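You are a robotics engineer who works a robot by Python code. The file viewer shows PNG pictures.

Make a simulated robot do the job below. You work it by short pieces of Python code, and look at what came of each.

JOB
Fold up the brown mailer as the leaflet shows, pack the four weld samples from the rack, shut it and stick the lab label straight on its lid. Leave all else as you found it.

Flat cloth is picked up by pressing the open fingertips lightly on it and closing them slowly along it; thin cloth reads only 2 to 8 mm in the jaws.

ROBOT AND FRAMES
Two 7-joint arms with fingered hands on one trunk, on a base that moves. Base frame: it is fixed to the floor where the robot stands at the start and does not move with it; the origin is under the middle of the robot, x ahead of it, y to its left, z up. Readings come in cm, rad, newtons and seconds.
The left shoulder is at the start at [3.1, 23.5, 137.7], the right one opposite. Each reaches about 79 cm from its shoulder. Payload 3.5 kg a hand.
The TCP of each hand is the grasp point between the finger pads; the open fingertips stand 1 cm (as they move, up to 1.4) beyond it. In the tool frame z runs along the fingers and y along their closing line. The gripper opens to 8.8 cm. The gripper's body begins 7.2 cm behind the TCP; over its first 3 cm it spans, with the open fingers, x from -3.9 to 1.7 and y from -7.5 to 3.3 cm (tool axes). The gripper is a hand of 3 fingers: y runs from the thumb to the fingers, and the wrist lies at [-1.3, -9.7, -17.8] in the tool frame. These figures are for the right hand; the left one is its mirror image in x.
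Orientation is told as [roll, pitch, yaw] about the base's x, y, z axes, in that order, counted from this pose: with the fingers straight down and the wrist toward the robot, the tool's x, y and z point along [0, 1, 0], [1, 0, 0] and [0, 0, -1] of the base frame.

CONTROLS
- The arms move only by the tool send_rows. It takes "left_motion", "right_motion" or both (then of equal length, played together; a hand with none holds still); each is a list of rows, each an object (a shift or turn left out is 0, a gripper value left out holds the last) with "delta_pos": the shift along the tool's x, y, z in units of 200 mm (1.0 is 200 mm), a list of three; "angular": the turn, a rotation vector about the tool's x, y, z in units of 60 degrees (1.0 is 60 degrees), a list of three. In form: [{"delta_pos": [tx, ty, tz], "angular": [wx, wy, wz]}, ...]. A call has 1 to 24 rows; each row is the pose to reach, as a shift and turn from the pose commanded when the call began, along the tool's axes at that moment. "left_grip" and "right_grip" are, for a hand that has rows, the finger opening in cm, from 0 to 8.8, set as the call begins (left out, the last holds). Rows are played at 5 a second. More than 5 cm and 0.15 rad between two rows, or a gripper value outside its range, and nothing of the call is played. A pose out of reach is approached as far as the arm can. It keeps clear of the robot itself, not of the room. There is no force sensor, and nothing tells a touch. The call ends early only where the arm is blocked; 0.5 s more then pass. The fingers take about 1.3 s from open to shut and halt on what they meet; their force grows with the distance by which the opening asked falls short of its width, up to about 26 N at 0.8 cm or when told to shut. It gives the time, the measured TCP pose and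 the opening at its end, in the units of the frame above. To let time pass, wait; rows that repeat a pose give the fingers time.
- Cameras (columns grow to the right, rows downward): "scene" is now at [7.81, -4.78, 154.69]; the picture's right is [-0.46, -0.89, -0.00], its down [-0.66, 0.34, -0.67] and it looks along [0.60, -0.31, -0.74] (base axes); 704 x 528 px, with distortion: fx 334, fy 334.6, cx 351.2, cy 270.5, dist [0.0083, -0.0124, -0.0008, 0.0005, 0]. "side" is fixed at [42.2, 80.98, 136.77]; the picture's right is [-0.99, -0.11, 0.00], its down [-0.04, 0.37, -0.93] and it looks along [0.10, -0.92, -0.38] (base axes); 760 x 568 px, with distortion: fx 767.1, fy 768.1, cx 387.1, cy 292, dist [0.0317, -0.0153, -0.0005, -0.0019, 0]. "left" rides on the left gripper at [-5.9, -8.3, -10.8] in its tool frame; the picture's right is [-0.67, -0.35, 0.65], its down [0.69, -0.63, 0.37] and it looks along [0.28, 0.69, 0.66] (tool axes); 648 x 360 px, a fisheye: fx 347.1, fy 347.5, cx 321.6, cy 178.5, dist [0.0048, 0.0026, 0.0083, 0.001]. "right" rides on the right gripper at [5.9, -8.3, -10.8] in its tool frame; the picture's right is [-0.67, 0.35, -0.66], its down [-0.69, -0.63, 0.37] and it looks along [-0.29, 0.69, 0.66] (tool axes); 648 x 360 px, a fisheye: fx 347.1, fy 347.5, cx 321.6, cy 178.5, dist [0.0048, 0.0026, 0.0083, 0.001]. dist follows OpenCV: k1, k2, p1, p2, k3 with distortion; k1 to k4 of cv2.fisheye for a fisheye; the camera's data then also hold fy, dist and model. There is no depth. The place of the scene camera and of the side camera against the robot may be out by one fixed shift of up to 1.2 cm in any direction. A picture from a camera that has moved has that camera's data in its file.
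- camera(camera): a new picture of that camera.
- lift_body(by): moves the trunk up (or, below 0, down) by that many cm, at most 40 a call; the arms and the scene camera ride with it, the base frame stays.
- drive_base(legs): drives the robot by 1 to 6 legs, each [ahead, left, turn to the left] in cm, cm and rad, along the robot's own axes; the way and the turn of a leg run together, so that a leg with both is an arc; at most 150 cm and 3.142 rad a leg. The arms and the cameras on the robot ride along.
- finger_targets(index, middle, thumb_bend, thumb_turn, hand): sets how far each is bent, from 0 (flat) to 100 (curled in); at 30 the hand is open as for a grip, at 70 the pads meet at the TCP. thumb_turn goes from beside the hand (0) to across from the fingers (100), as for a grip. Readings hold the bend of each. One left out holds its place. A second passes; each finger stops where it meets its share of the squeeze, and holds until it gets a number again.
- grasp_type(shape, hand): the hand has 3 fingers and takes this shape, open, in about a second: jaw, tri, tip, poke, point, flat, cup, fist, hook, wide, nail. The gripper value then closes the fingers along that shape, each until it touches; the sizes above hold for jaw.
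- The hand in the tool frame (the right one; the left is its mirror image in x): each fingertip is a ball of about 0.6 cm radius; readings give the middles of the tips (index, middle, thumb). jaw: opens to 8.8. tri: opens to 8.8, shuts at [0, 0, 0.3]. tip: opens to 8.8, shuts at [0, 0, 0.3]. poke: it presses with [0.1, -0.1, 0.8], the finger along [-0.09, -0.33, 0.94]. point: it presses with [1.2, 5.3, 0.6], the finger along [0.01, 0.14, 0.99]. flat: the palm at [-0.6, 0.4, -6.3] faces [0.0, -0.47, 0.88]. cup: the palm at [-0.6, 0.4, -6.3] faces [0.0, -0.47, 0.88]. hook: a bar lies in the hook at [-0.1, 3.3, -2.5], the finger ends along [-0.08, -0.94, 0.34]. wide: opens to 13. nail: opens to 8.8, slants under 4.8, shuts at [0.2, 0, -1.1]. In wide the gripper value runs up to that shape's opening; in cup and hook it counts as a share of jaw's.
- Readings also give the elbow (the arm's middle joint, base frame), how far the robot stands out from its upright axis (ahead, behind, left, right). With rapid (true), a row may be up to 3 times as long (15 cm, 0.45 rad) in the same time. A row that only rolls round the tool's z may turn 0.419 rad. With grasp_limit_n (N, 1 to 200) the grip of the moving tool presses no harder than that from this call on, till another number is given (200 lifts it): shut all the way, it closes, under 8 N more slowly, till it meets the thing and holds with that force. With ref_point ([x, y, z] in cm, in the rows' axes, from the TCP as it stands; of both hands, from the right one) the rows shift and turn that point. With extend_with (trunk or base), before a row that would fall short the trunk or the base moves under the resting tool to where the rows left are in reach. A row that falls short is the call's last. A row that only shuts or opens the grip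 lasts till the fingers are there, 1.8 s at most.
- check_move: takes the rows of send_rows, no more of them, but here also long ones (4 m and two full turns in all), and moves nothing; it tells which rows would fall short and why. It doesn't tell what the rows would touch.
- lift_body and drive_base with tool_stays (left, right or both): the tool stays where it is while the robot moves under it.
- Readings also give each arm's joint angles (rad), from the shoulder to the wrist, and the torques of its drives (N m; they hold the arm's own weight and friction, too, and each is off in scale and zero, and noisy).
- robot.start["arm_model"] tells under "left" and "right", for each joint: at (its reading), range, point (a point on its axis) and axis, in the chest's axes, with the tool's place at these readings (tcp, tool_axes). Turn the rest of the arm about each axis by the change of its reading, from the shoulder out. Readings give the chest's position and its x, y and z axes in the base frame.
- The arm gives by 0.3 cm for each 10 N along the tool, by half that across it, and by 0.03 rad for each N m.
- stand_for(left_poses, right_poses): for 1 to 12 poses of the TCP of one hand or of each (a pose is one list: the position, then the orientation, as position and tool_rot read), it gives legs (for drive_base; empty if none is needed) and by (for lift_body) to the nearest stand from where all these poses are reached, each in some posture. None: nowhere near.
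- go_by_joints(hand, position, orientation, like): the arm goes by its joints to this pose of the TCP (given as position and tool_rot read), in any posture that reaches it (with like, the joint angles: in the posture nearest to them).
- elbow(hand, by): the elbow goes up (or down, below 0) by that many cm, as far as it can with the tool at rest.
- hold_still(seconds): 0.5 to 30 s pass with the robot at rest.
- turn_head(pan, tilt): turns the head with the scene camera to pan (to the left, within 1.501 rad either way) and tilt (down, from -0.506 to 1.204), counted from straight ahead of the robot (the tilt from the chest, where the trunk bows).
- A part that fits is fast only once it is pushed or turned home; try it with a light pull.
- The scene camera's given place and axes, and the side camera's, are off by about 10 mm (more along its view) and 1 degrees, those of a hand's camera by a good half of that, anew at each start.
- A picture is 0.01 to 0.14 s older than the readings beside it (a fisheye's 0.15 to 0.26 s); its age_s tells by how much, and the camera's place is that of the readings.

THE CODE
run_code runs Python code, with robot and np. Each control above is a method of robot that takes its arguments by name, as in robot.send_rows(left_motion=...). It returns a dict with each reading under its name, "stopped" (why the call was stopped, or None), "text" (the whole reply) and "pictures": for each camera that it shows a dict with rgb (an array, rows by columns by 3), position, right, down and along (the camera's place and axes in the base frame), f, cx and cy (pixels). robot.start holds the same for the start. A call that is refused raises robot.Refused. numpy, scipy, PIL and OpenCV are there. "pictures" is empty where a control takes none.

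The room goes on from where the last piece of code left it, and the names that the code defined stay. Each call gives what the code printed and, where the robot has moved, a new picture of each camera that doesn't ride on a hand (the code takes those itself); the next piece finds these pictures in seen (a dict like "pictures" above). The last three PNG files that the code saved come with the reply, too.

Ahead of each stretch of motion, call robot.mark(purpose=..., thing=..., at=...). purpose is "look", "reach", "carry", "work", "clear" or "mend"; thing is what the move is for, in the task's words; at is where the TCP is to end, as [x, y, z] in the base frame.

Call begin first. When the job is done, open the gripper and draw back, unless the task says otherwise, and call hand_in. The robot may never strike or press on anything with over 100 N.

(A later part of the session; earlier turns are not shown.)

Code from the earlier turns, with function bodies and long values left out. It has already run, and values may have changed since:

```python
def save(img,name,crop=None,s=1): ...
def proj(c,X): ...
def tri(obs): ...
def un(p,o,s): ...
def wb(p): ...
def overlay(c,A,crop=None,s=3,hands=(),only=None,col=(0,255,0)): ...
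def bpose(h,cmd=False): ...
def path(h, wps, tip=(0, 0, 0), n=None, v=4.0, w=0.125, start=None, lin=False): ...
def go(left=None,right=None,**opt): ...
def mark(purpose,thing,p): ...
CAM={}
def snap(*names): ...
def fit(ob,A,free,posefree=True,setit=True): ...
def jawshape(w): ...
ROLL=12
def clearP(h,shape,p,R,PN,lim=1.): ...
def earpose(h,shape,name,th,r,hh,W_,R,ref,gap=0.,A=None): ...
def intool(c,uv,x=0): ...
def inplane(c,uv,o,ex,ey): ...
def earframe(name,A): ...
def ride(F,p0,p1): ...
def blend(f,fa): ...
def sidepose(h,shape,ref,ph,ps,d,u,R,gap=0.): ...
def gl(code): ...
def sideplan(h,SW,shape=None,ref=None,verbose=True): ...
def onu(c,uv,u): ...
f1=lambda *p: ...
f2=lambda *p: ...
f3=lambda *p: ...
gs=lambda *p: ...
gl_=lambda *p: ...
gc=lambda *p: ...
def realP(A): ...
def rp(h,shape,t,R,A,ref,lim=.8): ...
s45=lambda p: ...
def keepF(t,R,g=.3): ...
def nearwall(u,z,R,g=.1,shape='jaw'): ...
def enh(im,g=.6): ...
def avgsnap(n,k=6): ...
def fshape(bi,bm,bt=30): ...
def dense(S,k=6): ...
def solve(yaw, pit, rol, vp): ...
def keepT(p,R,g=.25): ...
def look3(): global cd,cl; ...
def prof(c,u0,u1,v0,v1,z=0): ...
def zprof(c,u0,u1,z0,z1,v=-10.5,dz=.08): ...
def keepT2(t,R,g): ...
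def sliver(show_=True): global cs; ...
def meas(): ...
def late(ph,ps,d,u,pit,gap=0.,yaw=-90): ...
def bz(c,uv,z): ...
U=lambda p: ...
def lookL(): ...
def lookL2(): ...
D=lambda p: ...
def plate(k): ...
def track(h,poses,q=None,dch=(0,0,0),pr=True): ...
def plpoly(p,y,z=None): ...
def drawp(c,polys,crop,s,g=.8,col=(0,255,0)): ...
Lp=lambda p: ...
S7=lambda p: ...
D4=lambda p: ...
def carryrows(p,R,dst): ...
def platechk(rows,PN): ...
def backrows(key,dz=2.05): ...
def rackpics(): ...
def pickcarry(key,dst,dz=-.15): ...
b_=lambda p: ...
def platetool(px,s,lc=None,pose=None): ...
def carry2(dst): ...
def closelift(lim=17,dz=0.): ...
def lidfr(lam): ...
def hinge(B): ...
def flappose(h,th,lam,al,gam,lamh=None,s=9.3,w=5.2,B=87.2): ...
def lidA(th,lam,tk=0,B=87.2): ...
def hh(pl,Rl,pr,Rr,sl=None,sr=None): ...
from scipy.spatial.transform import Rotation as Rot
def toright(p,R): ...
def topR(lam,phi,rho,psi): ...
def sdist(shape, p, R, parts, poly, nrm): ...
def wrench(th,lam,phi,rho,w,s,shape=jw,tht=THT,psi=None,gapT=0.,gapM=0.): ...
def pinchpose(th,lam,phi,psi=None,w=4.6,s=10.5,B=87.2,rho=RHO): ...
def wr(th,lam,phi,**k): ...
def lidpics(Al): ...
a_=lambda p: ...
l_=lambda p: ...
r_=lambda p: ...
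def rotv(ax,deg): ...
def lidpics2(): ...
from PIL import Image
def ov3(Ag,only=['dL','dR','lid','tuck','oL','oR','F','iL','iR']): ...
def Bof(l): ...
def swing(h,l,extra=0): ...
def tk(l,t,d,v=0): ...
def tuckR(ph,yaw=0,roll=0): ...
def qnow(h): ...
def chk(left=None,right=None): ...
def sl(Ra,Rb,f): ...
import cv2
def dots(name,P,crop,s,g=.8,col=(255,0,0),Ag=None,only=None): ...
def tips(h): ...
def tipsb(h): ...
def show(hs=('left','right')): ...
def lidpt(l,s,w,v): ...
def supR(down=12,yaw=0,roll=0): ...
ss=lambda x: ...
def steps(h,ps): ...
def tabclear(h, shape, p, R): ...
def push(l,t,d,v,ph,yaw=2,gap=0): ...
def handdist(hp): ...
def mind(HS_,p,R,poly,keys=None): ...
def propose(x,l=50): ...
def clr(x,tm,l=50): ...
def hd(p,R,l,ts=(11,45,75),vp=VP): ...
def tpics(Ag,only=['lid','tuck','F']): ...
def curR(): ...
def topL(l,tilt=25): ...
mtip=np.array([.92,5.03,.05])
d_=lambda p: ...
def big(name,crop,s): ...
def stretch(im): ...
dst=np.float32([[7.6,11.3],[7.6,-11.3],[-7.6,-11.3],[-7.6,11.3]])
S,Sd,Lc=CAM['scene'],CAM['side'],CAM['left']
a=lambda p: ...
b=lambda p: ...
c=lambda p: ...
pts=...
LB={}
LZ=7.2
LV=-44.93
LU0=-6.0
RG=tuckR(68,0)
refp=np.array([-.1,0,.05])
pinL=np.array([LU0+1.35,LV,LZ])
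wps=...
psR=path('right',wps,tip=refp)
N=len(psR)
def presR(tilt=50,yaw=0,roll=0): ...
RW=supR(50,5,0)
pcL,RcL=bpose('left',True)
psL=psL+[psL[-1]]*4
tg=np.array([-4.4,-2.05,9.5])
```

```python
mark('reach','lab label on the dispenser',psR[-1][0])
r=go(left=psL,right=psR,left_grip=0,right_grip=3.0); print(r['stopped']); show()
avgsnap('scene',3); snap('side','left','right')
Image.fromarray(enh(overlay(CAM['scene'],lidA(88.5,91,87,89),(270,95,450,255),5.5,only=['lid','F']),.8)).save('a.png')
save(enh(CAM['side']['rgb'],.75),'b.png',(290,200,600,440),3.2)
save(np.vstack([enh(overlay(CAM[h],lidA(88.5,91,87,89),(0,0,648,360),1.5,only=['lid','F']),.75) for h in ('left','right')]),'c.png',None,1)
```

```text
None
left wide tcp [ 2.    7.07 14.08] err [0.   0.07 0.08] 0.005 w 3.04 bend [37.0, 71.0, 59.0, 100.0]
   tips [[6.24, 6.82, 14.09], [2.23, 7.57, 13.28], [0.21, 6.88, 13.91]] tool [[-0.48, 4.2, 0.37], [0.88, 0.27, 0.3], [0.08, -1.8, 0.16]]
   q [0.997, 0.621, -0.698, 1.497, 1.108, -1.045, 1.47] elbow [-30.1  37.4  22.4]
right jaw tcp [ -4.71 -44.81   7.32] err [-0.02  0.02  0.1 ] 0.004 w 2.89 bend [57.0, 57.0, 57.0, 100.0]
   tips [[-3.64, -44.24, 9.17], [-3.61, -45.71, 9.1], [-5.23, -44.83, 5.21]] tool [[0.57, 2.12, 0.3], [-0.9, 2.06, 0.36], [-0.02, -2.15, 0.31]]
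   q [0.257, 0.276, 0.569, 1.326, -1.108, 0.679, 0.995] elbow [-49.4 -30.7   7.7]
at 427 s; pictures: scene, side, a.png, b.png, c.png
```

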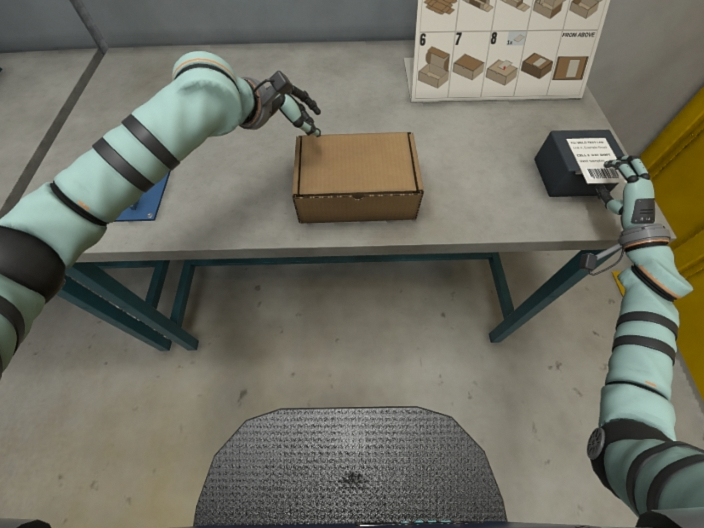

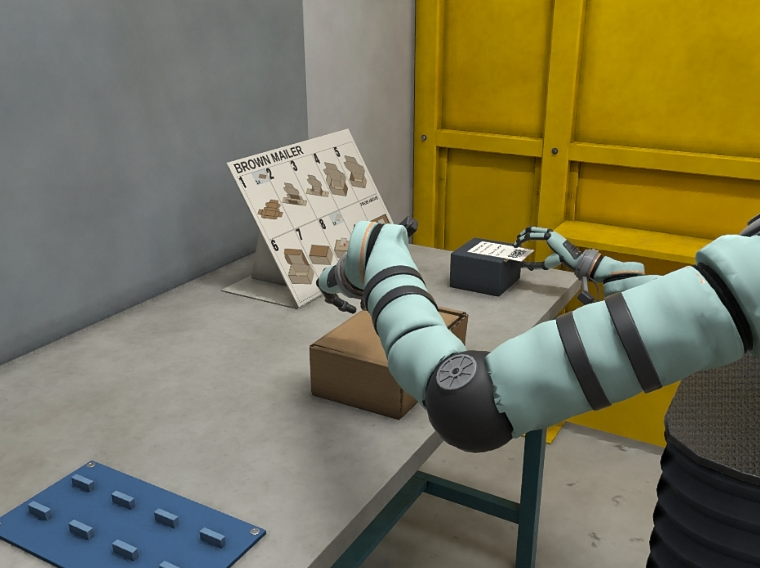

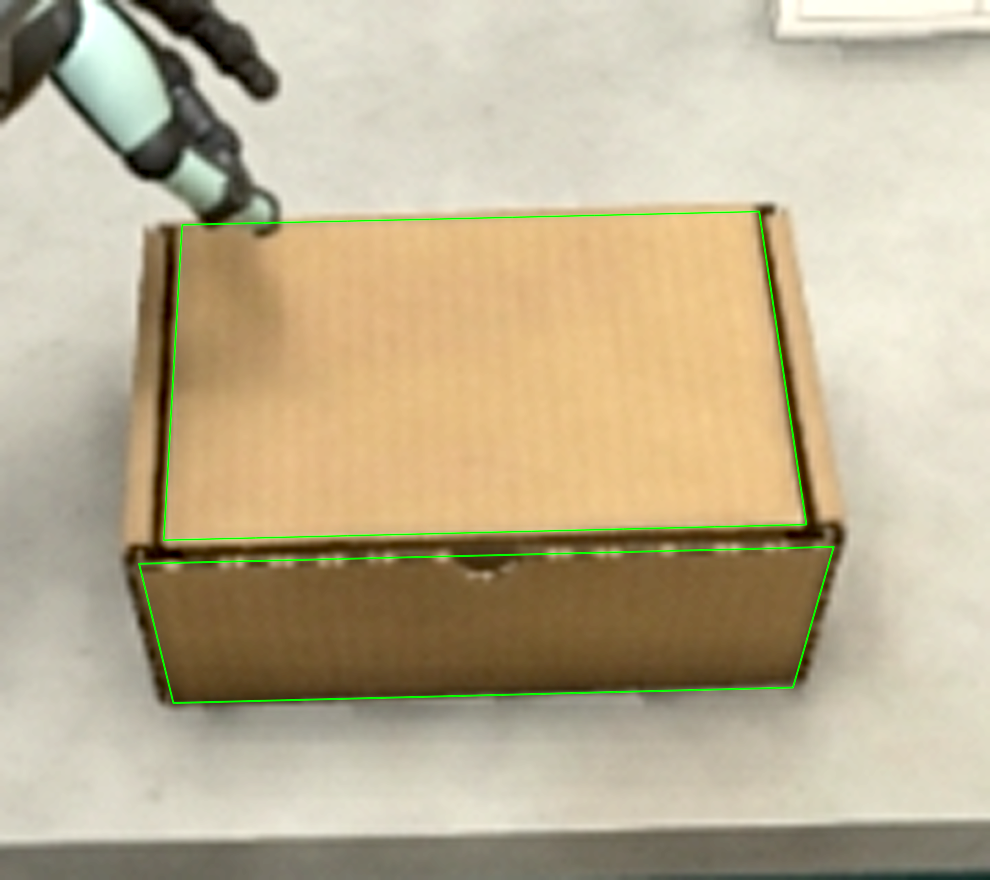

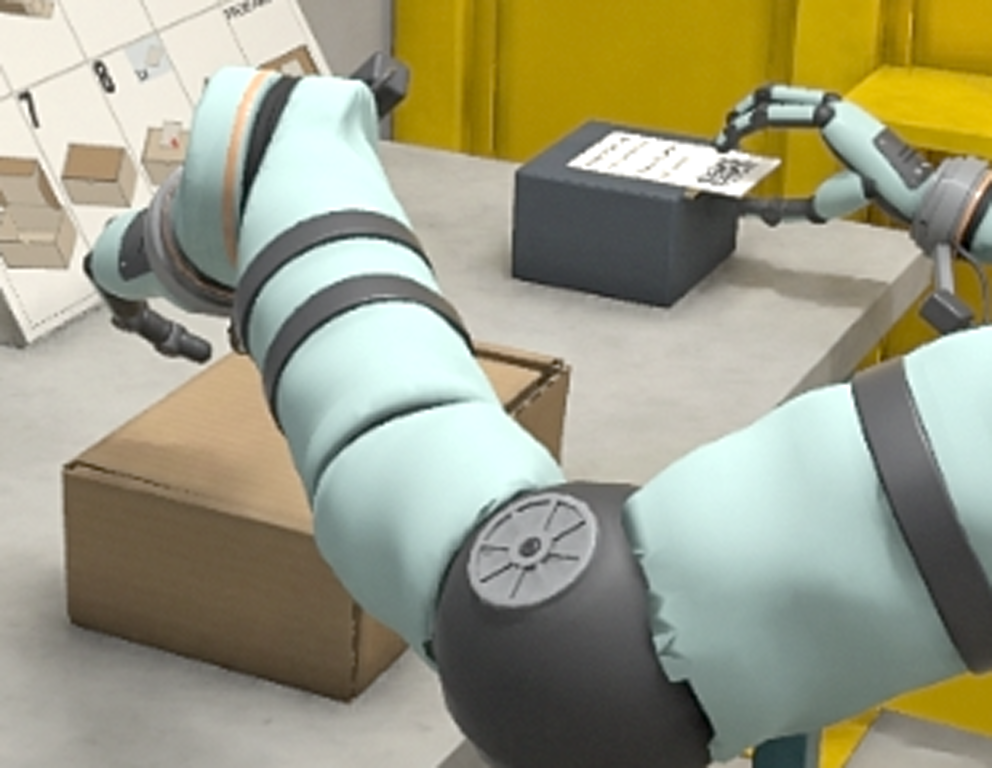

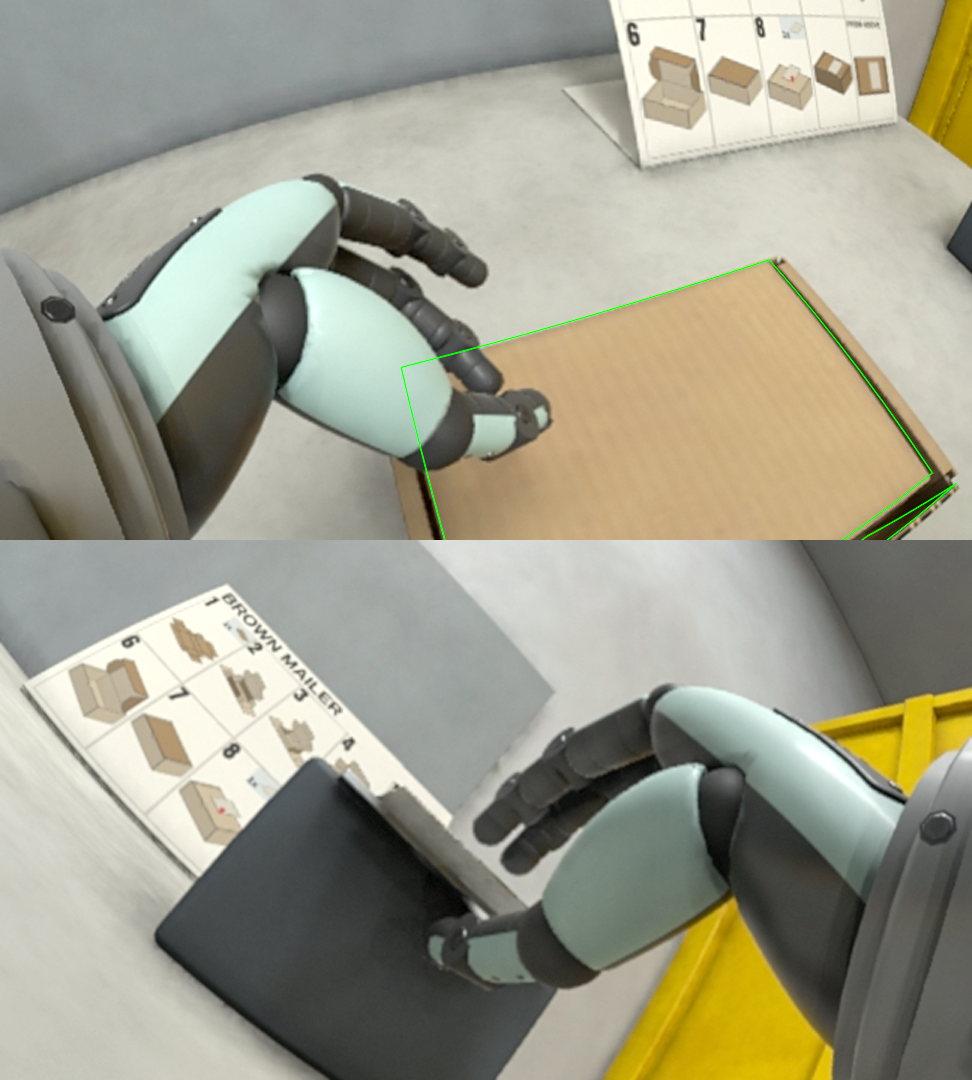

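```python
pc,Rc=bpose('right',True)
car=path('right',[(pinL+[-.3,0,1.2],RG,.6),(pinL+[-1.5,0,5.5],RG,1.6),(np.array([-6.5,-25,15.]),RG,4),(np.array([-4.4,-2.0,15.]),RG,4)],tip=refp)
print(len(car),chk(right=car[::2]+[car[-1],(np.array([-4.4,-2,12.]),tuckR(64)),(tg,tuckR(58,0)),(tg+[-6,0,2],tuckR(55))]))
mark('reach','lab label: pinch its free end',pc)
r=go(right=[(pc,Rc)]*6,right_grip=0,grasp_limit_n=12); print(r['stopped']); show()
def lpics():
    avgsnap('scene',4); avgsnap('side',3); snap('left','right')
lpics()
save(enh(CAM['scene']['rgb'],.9),'a.png',(520,115,660,225),7)
save(enh(CAM['side']['rgb'],.75),'b.png',(440,205,600,315),6)
save(enh(CAM['right']['rgb'],.7),'c.png',(80,80,480,340),2.5)
```

```text
17 every row is in reach
None
left wide tcp [ 2.    7.05 14.08] err [0.   0.05 0.08] 0.005 w 0.01 bend [70.0, 71.0, 70.0, 100.0]
   tips [[2.55, 6.53, 14.15], [1.99, 7.54, 13.32], [1.98, 6.89, 13.9]] tool [[-0.48, 0.5, 0.31], [0.86, 0.03, 0.27], [0.0, -0.03, 0.24]]
   q [0.997, 0.621, -0.698, 1.497, 1.108, -1.045, 1.47] elbow [-30.1  37.4  22.4]
right jaw tcp [ -4.73 -44.85   7.31] err [-0.03 -0.02  0.09] 0.008 w 0.02 bend [71.0, 70.0, 70.0, 100.0]
   tips [[-4.28, -44.34, 7.66], [-4.19, -45.69, 7.62], [-4.7, -44.86, 6.87]] tool [[0.51, 0.49, 0.29], [-0.84, 0.49, 0.39], [-0.01, -0.4, 0.19]]
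   q [0.258, 0.274, 0.571, 1.326, -1.108, 0.681, 0.99] elbow [-49.5 -30.8   7.7]
at 430 s; pictures: scene, side, a.png, b.png, c.png
```

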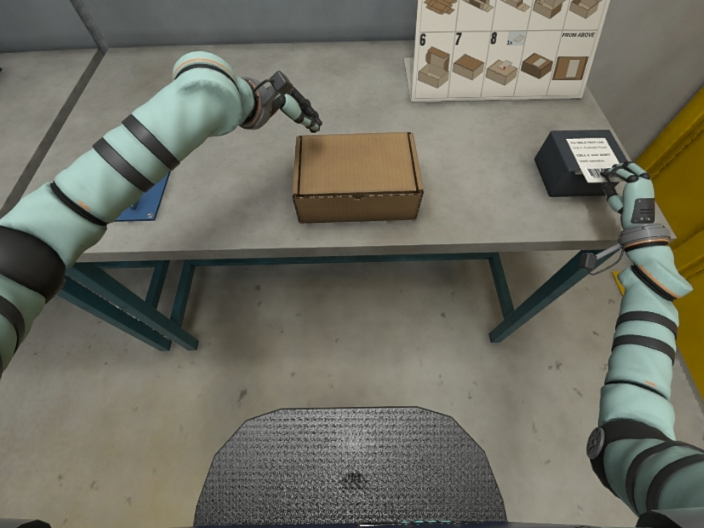

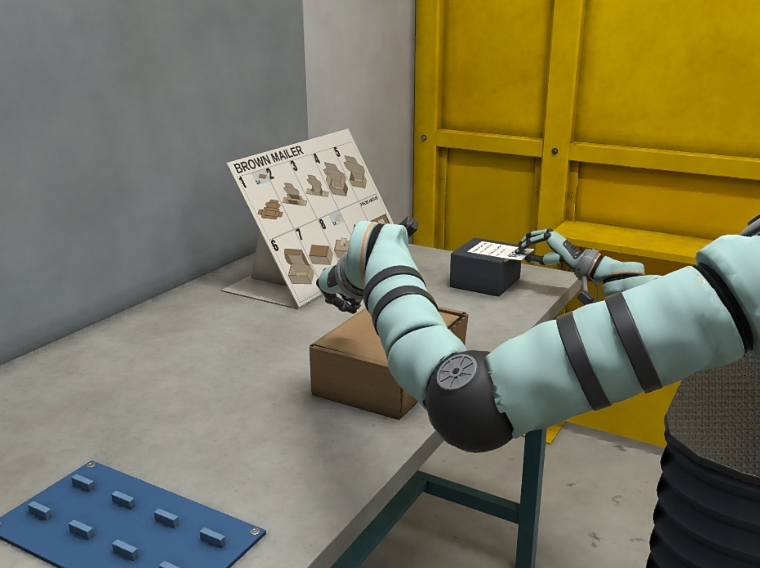

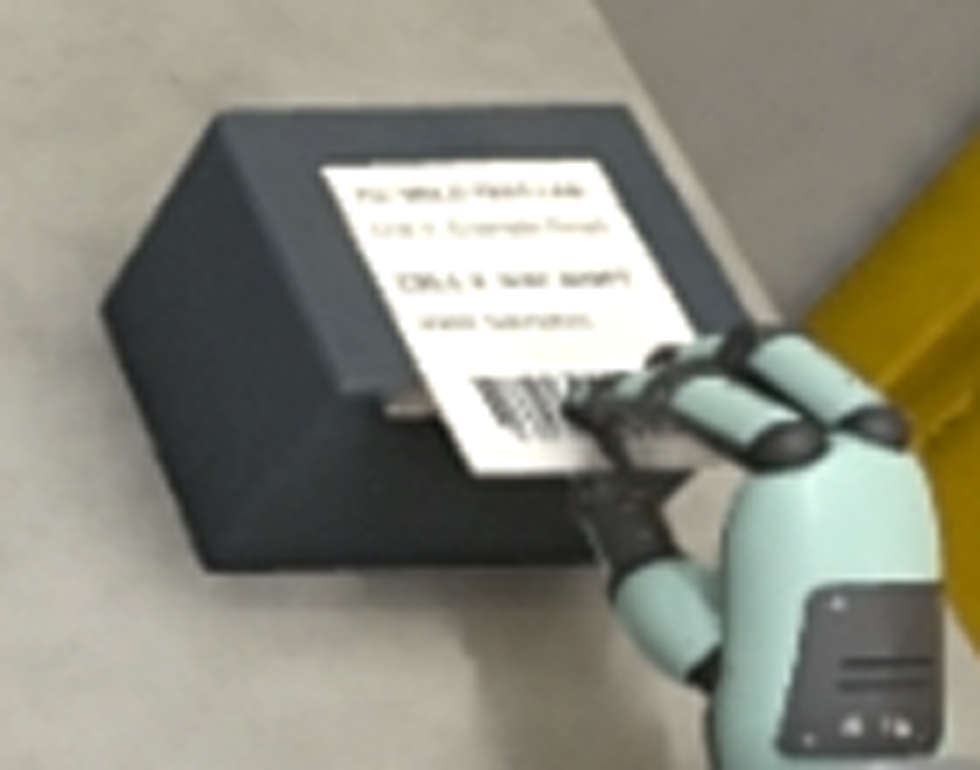

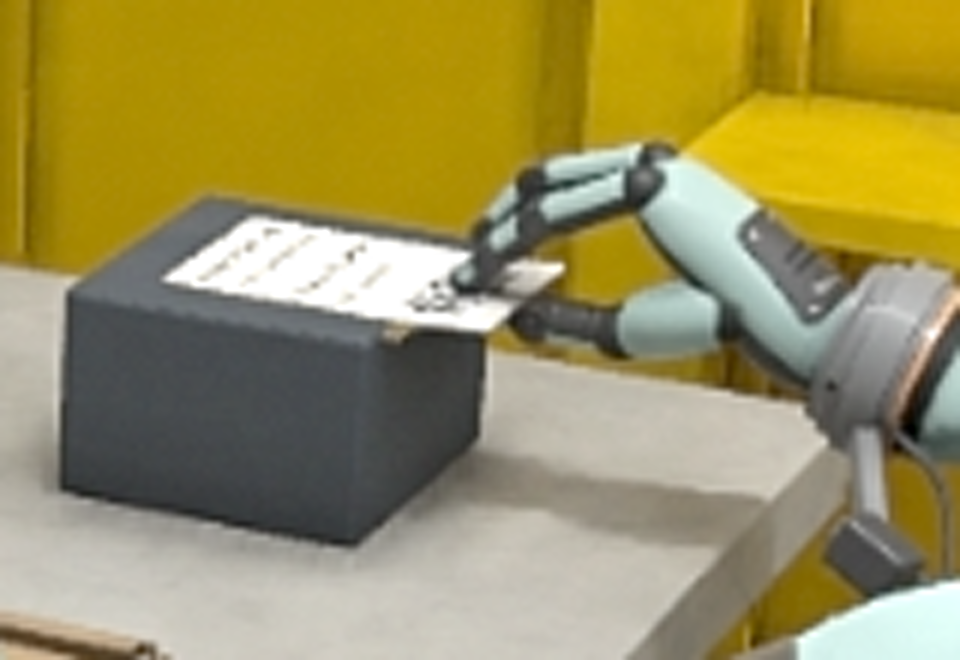

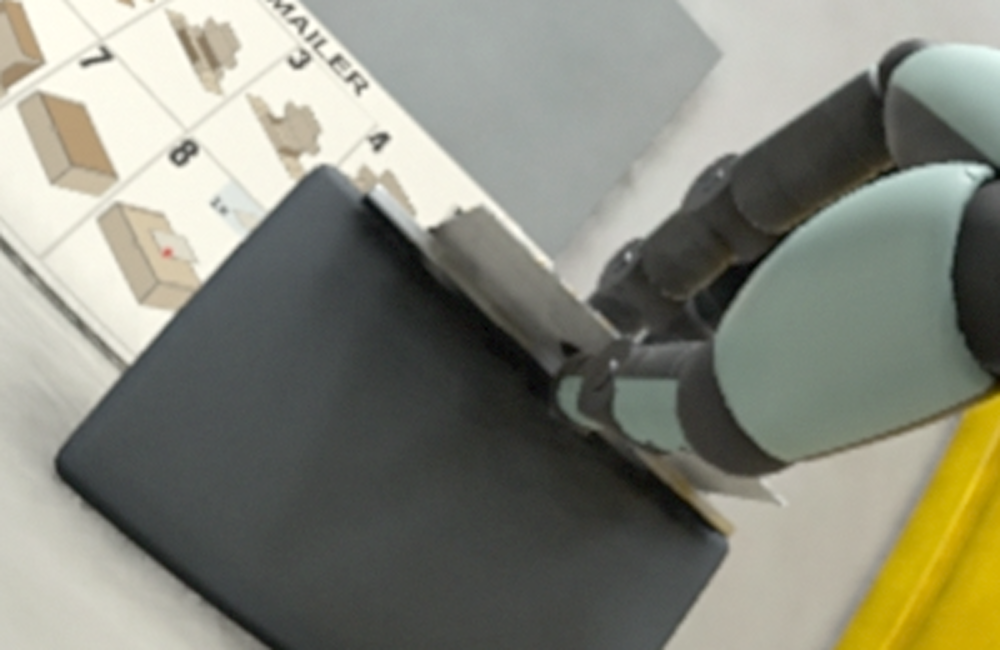

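```python
ps=path('right',[(pinL+[.05,0,1.2],RG,.6),(pinL+[.6,0,4.],RG,1.),(pinL+[.6,0,7.5],RG,1.4)],tip=refp); print(len(ps))
mark('carry','lab label: peel it off the dispenser',ps[-1][0])
r=go(right=ps); print(r['stopped']); show(('right',))
lpics()
save(enh(CAM['scene']['rgb'],.9),'a.png',(520,90,690,215),6)
save(enh(CAM['side']['rgb'],.75),'b.png',(430,170,600,305),6)
save(enh(CAM['right']['rgb'],.7),'c.png',(80,60,520,360),2.2)
```

```text
8
None
right jaw tcp [ -4.06 -44.87  14.77] err [ 0.04 -0.04  0.05] 0.005 w 0.02 bend [71.0, 70.0, 70.0, 100.0]
   tips [[-3.62, -44.24, 15.12], [-3.58, -45.8, 15.04], [-3.9, -44.81, 14.46]] tool [[0.63, 0.49, 0.27], [-0.92, 0.43, 0.35], [0.06, -0.23, 0.26]]
   q [0.204, 0.428, 0.433, 1.548, -1.148, 0.403, 1.389] elbow [-50.9 -34.7   9.2]
at 432 s; pictures: scene, side, a.png, b.png, c.png
```

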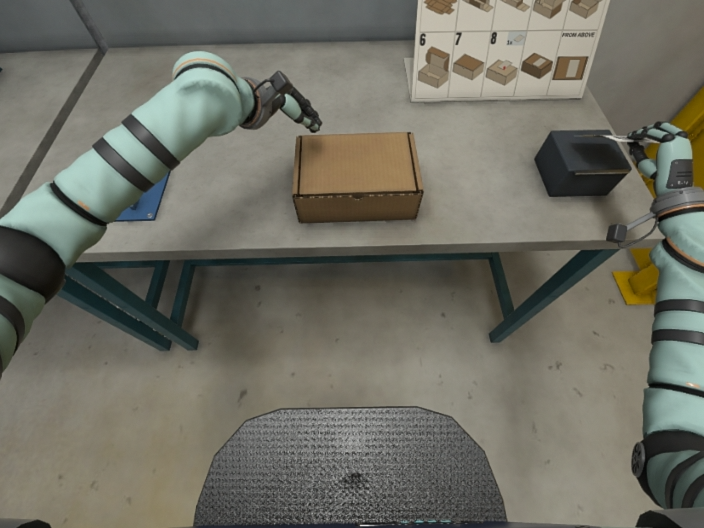

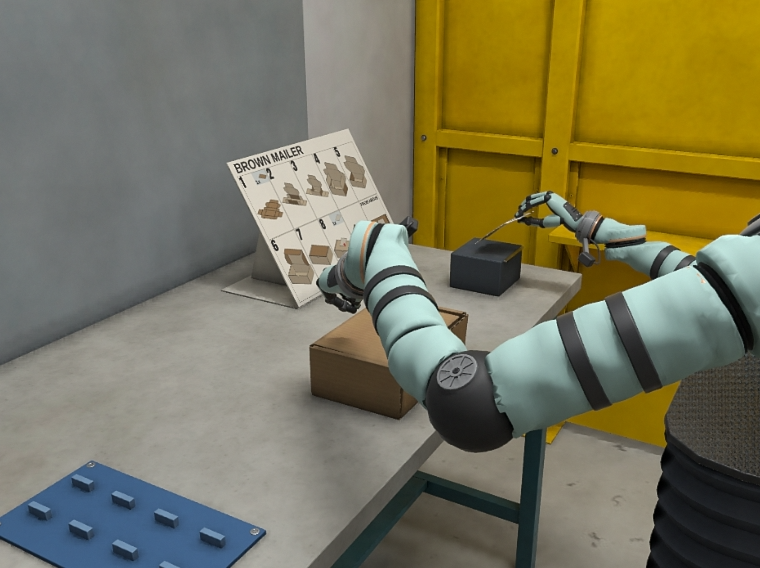

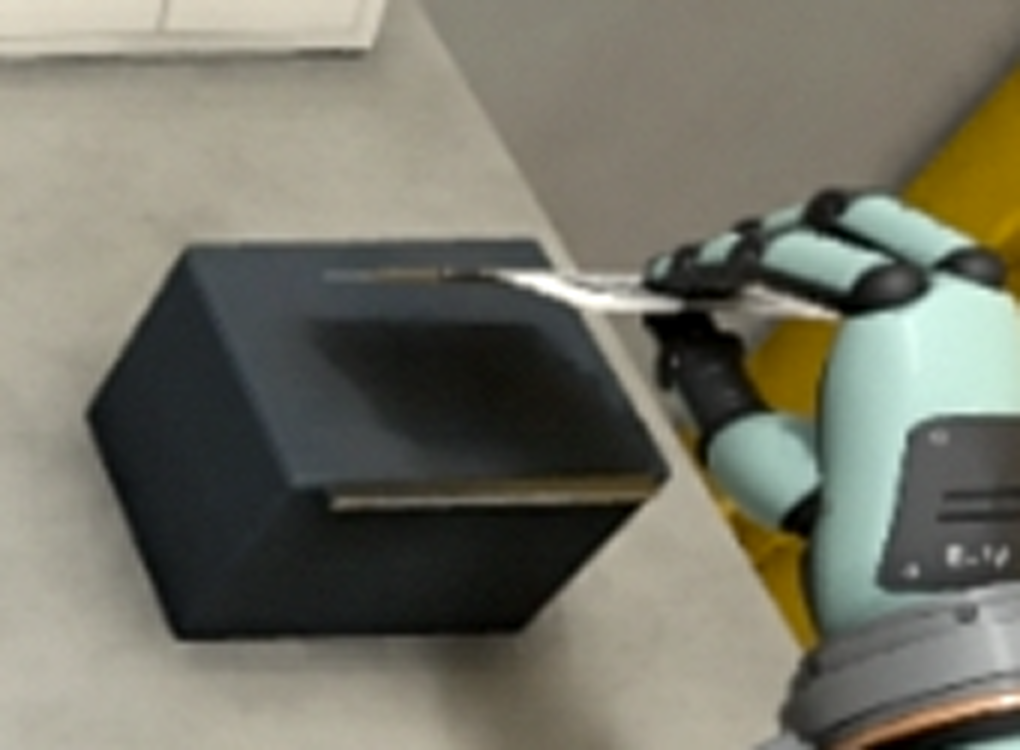

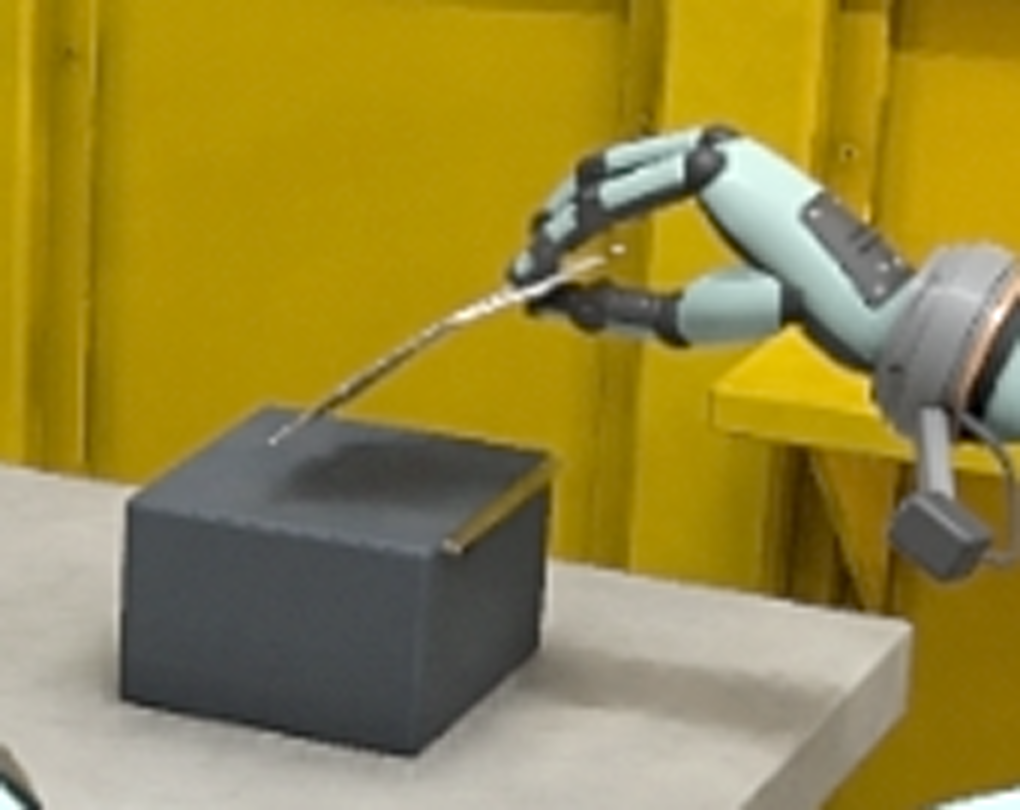

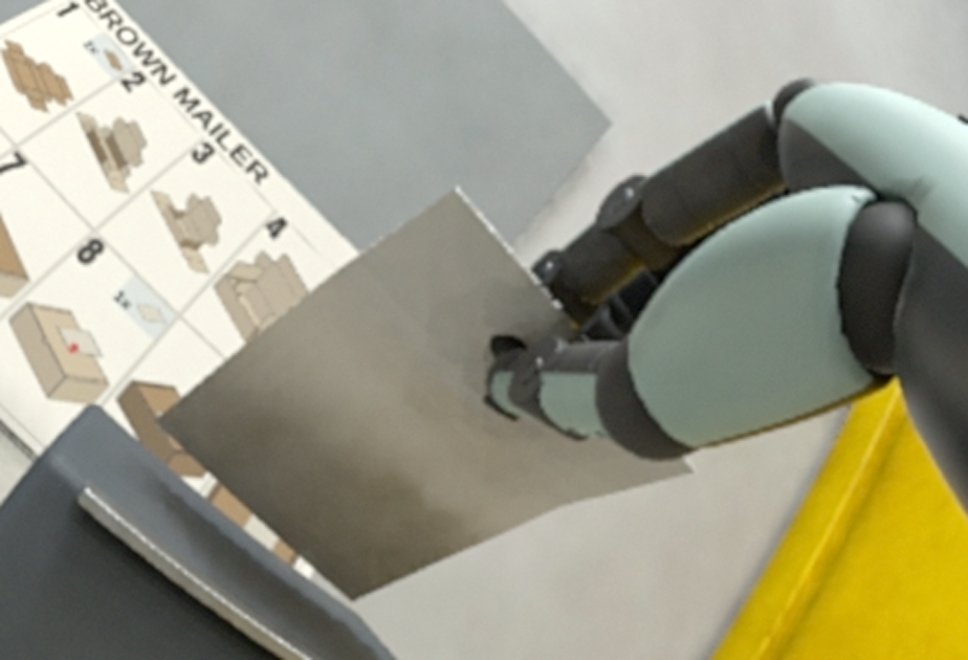

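```python
car=path('right',[(np.array([-4.3,-40,16.6]),RG,2.5),(np.array([-4.,-22,17.2]),RG,4),(np.array([-3.,-7,16.8]),RG,4),(np.array([-2.7,-2.0,16.]),RG,2.)],tip=refp)
c_=chk(right=car+[(np.array([-3.,-2,13.]),RG),(tg,tuckR(58,0)),(tg+[-6,0,2],tuckR(55))]); print(len(car),c_)
if c_.startswith('every'):
    mark('carry','lab label: over the lid',car[-1][0])
    r=go(right=car+[car[-1]]); print(r['stopped']); show(('right',))
    lpics()
    save(enh(CAM['scene']['rgb'],.9),'a.png',(280,90,460,240),5.5)
    save(enh(CAM['left']['rgb'],.8),'b.png',(250,60,648,360),2.5)
    save(enh(CAM['right']['rgb'],.7),'c.png',(30,30,470,360),2.2)
```

```text
13 every row is in reach
None
right jaw tcp [-2.68 -1.9  16.09] err [0.06 0.   0.07] 0.005 w 0.02 bend [71.0, 71.0, 70.0, 100.0]
   tips [[-2.25, -1.27, 16.44], [-2.26, -2.96, 16.35], [-2.65, -1.82, 15.58]] tool [[0.63, 0.49, 0.27], [-1.06, 0.4, 0.3], [0.08, -0.46, 0.22]]
   q [0.494, 0.162, -0.656, 1.693, -1.054, -0.946, 1.677] elbow [-42.7 -23.5   8.4]
at 436 s; pictures: scene, side, a.png, b.png, c.png
```

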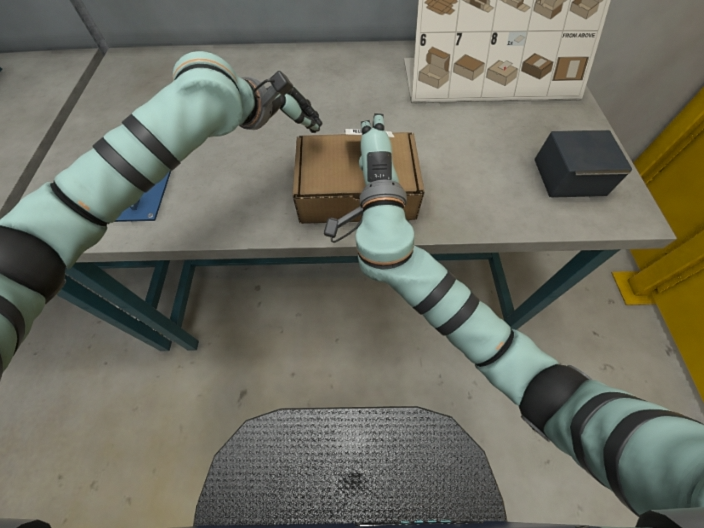

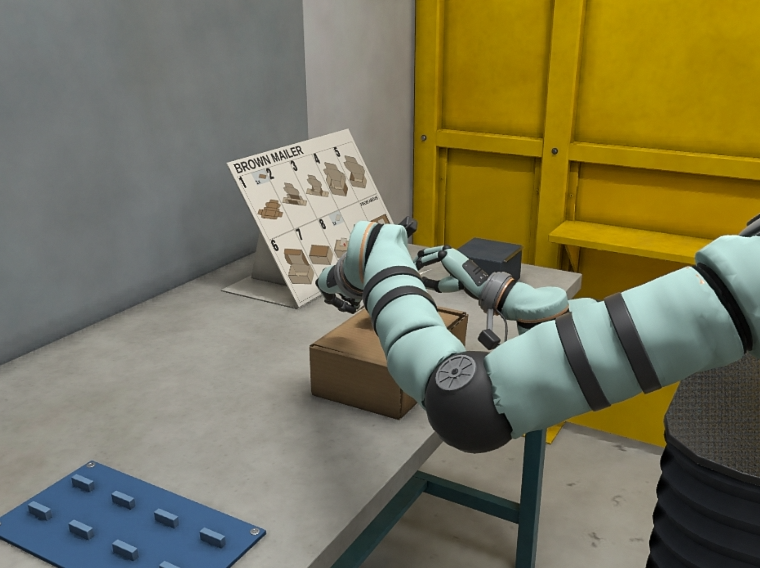

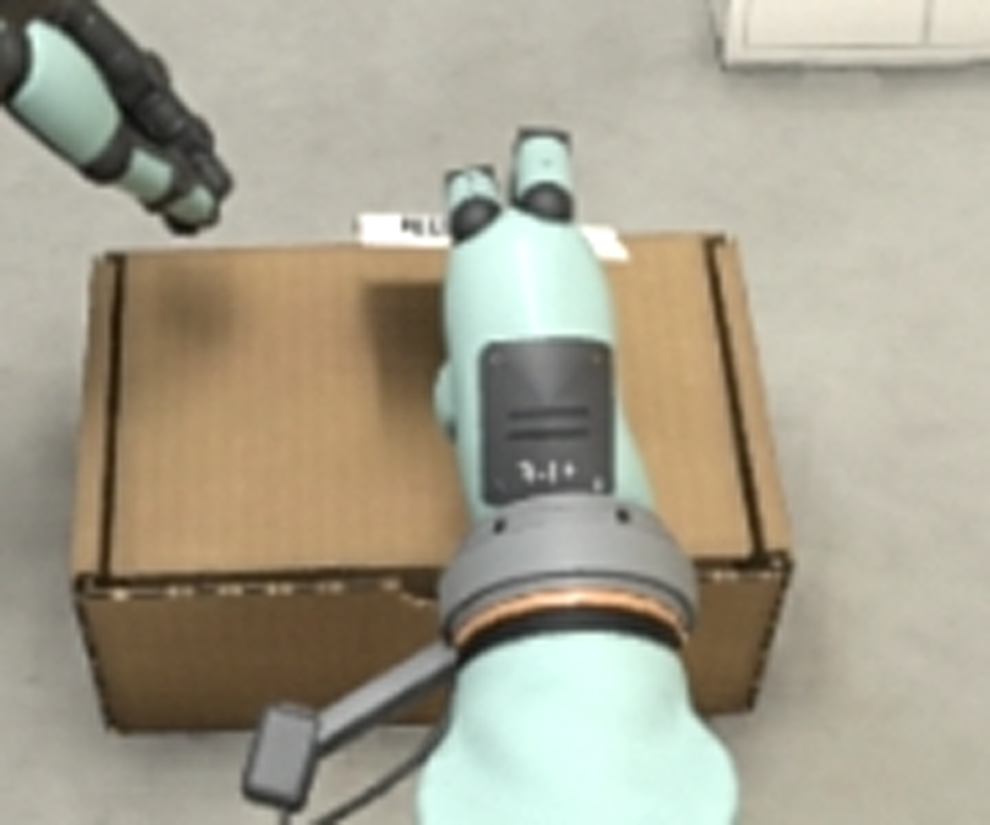

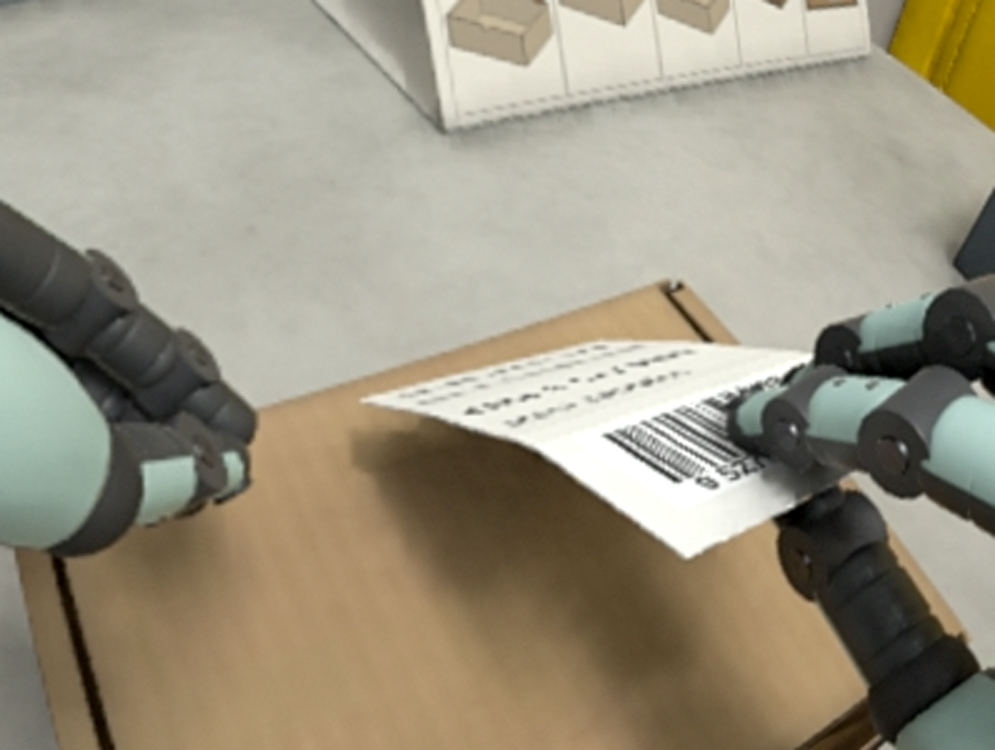

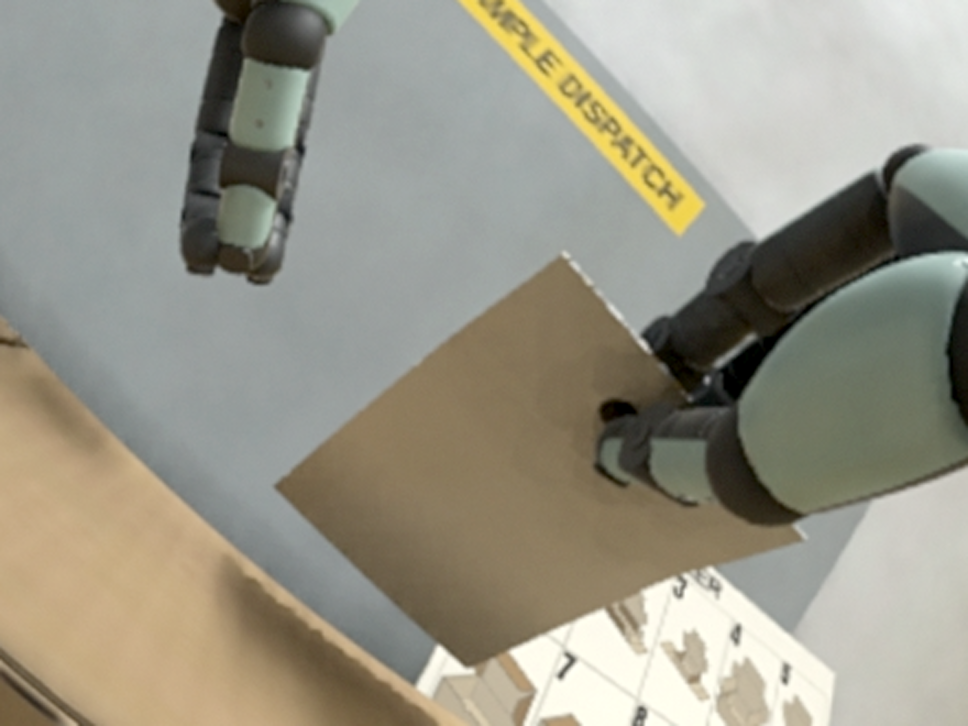

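```python
S,Sd,Lc,Rc_=CAM['scene'],CAM['side'],CAM['left'],CAM['right']
a=lambda p:un(p,(280,90),5.5); b=lambda p:un(p,(250,60),2.5); c=lambda p:un(p,(30,30),2.2)
pts={'farL':[(Lc,b((359,401))),(Rc_,c((276,486)))],'farR':[(Lc,b((603,339))),(Rc_,c((470,667)))],'nearL':[(Lc,b((688,558))),(Rc_,c((565,253))),(S,a((361,246)))],'nearR':[(Rc_,c((806,538))),(S,a((630,259)))],'kinkL':[(Lc,b((535,449))),(Rc_,c((425,360)))],
'lidBR':[(Lc,b((658,284))),(S,a((703,235)))]}
Q={}
for k,ob in pts.items():
    o=tri(ob); P=np.array(o[0] if isinstance(o,tuple) else o); Q[k]=wb(P); print(k,Q[k].round(2),[float(np.round(np.linalg.norm(proj(c_,P)[0]-uv),1)) for c_,uv in ob])
for k1,k2 in (('farL','farR'),('nearL','nearR'),('nearL','kinkL'),('kinkL','farL')): d=Q[k2]-Q[k1]; print(k1,k2,d.round(2),np.linalg.norm(d).round(2))
ob=[(S,'oL',2,a((93,258))),(S,'oR',2,a((735,236))),(S,'F',2,a((84,595))),(S,'F',3,a((783,575))),(S,'F',1,a((113,730))),(S,'F',0,a((745,712))),(S,'lid',2,a((113,580))),(S,'lid',3,a((752,558))),(S,'lid',1,a((128,253))),(S,'lid',0,a((702,235))),(Lc,'oR',2,b((682,279))),(Lc,'lid',0,b((657,285)))]
_=fit(ob,lidA(88.5,91,87,89),['B','lid','F'],setit=False)
```

```text
farL [ 5.05  2.36 10.33] [3.6, 3.8]
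farR [ 4.85 -5.12  9.81] [1.8, 2.1]
nearL [-3.82  2.04 17.  ] [5.7, 5.2, 0.7]
nearR [-3.87 -5.61 16.5 ] [0.5, 0.1]
kinkL [-0.22  1.96 14.72] [0.1, 0.1]
lidBR [  7.56 -10.11   7.94] [1.0, 0.5]
farL farR [-0.2  -7.47 -0.52] 7.5
nearL nearR [-0.05 -7.65 -0.5 ] 7.67
nearL kinkL [ 3.6  -0.08 -2.28] 4.26
kinkL farL [ 5.27  0.39 -4.39] 6.87
shift [-0.15  0.06  0.  ] turn 0.32 {'B': 88.2, 'lid': 94.1, 'F': 87.5} res [1.4 1.1 0.4 0.5 1.6 1.5 0.4 0.4 0.5 1.  0.7 0.6]
at 436 s; pictures: none, as the robot has not moved
```

```python
pc,Rc=bpose('right',True); P=pc+Rc@refp; print(P)
def RL_(ph): return tuckR(ph,0)@Rot.from_euler('z',ROLL,degrees=True).as_matrix()
ROLL=-3.8
Rt=RL_(68); e=Rt@RG.T@(Q['farR']-Q['farL']); print('far edge after roll',e.round(2))
if abs(e[2])>.5: ROLL=3.8; Rt=RL_(68); e=Rt@RG.T@(Q['farR']-Q['farL']); print('far edge after roll',e.round(2))
pa,Ra=bpose('right'); Pa=pa+Ra@refp
fm=Rt@RG.T@((Q['farR']+Q['farL'])/2-Pa); nm=Rt@RG.T@((Q['nearR']+Q['nearL'])/2-Pa); print('far mid rel',fm.round(2),'near mid rel',nm.round(2))
FAR=np.array([5.5,-2.05,7.85]); vv=-2.05-(fm[1]+nm[1])/2
P1=np.array([FAR[0]-fm[0],vv,FAR[2]-fm[2]]); print('touch',P1)
def arc(z,ch): return np.array([FAR[0]-np.sqrt(ch**2-(z-FAR[2])**2),vv,z])
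seq=[(P+(P1+[0,0,.9]-P)*.55,sl(Rc,Rt,.6)),(P1+[0,0,.9],Rt),(P1+[0,0,.3],Rt),(arc(13.4,9.75),Rt),(arc(12.7,9.8),RL_(67)),(arc(12.,9.82),RL_(66)),(arc(11.3,9.82),RL_(65)),(arc(10.7,9.8),RL_(63.5)),(arc(10.2,9.78),RL_(62))]
psR=[(p-R@refp,R) for p,R in seq]; print([p.round(2).tolist() for p,R in seq])
PNc=realP(lidA(88.5,91,87,88.5)); print(clearP('right',jawshape(.2),*psR[-1],PNc,1.5))
hov=np.array([3.6,-2.6,12.]); psL=path('left',[(np.array([3.3,2.5,13.8]),RW,1.5),(hov,RW,1.5)],n=len(psR)-2); psL=[bpose('left',True)]*2+psL
print([handdist({'left':(jawshape(.2),)+a_,'right':(jawshape(.2),)+b_})[0] for a_,b_ in zip(psL,psR)],[p.round(1).tolist() for p,R in psL])
print(chk(left=psL,right=psR))
```

```text
[-2.7 -2.  16. ]
far edge after roll [-0.01 -7.5  -0.06]
far mid rel [ 7.57  0.44 -6.03] near mid rel [-1.22  0.22  0.67]
touch [-2.07 -2.38 13.88]
[[-2.36, -2.21, 15.33], [-2.07, -2.38, 14.78], [-2.07, -2.38, 14.18], [-2.52, -2.38, 13.4], [-3.02, -2.38, 12.7], [-3.4, -2.38, 12.0], [-3.69, -2.38, 11.3], [-3.88, -2.38, 10.7], [-3.99, -2.38, 10.2]]
['thumb-F 0.9', 'thumb-lid 0.8', 'thumb-tuck 0.8']
[7.9, 7.9, 6.7, 5.9, 5.3, 4.8, 4.5, 4.1, 3.7] [[2.0, 7.0, 14.0], [2.0, 7.0, 14.0], [2.5, 5.6, 14.0], [3.0, 4.2, 13.9], [3.3, 2.8, 13.8], [3.4, 1.5, 13.6], [3.5, 0.1, 13.2], [3.6, -1.3, 12.7], [3.6, -2.6, 12.0]]
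every row is in reach
at 436 s; pictures: scene, side
```

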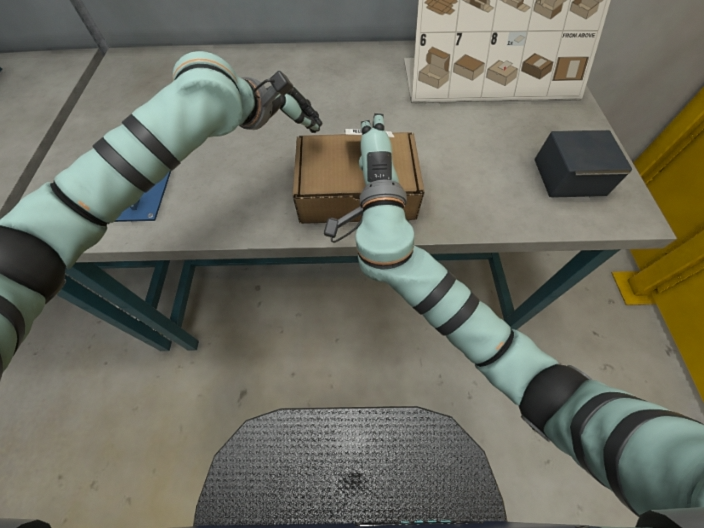

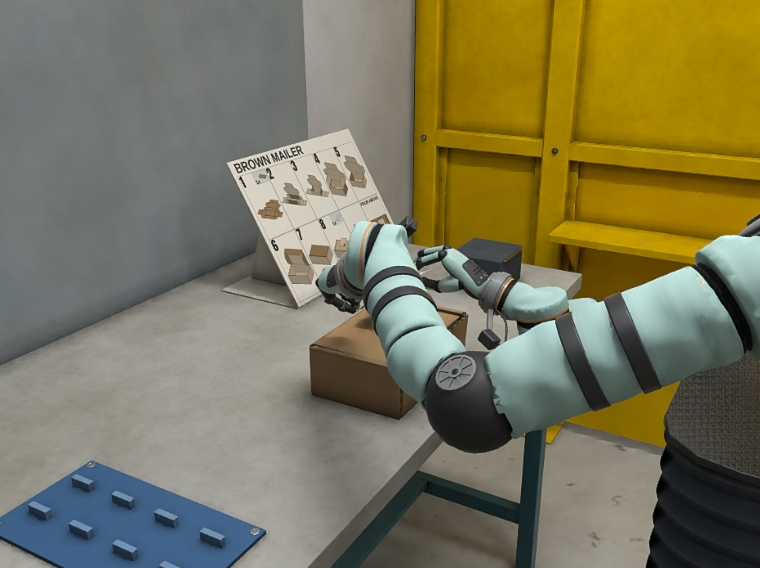

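```python
mark('carry','lab label: lay it on the lid',psR[-1][0])
r=go(left=psL,right=psR); print(r['stopped']); show()
TGT=np.array([[5.6,1.7,7.85],[5.6,-5.8,7.85],[-5.6,-5.8,7.7],[-5.6,1.7,7.7]])
def labpics():
    lpics()
    Image.fromarray(dots('scene',TGT,(280,100,450,240),5.8,g=.9)).save('a.png')
    Image.fromarray(dots('left',TGT,(200,40,648,360),2.2,g=.85)).save('b.png')
    Image.fromarray(dots('right',TGT,(30,30,470,360),2.2,g=.75)).save('c.png')
labpics()
```

```text
None
left wide tcp [ 3.61 -2.63 11.96] err [ 0.01 -0.03 -0.04] 0.006 w 0.01 bend [70.0, 71.0, 70.0, 100.0]
   tips [[4.16, -3.15, 12.03], [3.6, -2.15, 11.2], [3.59, -2.79, 11.78]] tool [[-0.48, 0.5, 0.31], [0.86, 0.03, 0.27], [0.0, -0.03, 0.24]]
   q [1.108, 0.353, -0.763, 1.236, 0.934, -0.991, 1.517] elbow [-28.   28.9  22.4]
right jaw tcp [-3.91 -2.24 10.29] err [0.13 0.04 0.07] 0.004 w 0.02 bend [71.0, 71.0, 70.0, 100.0]
   tips [[-3.46, -1.58, 10.56], [-3.42, -3.27, 10.56], [-3.93, -2.19, 9.78]] tool [[0.63, 0.49, 0.27], [-1.06, 0.4, 0.3], [0.08, -0.46, 0.22]]
   q [0.436, 0.199, -0.698, 1.662, -1.019, -0.918, 1.658] elbow [-44.3 -24.9   8.1]
at 438 s; pictures: scene, side, a.png, b.png, c.png
```

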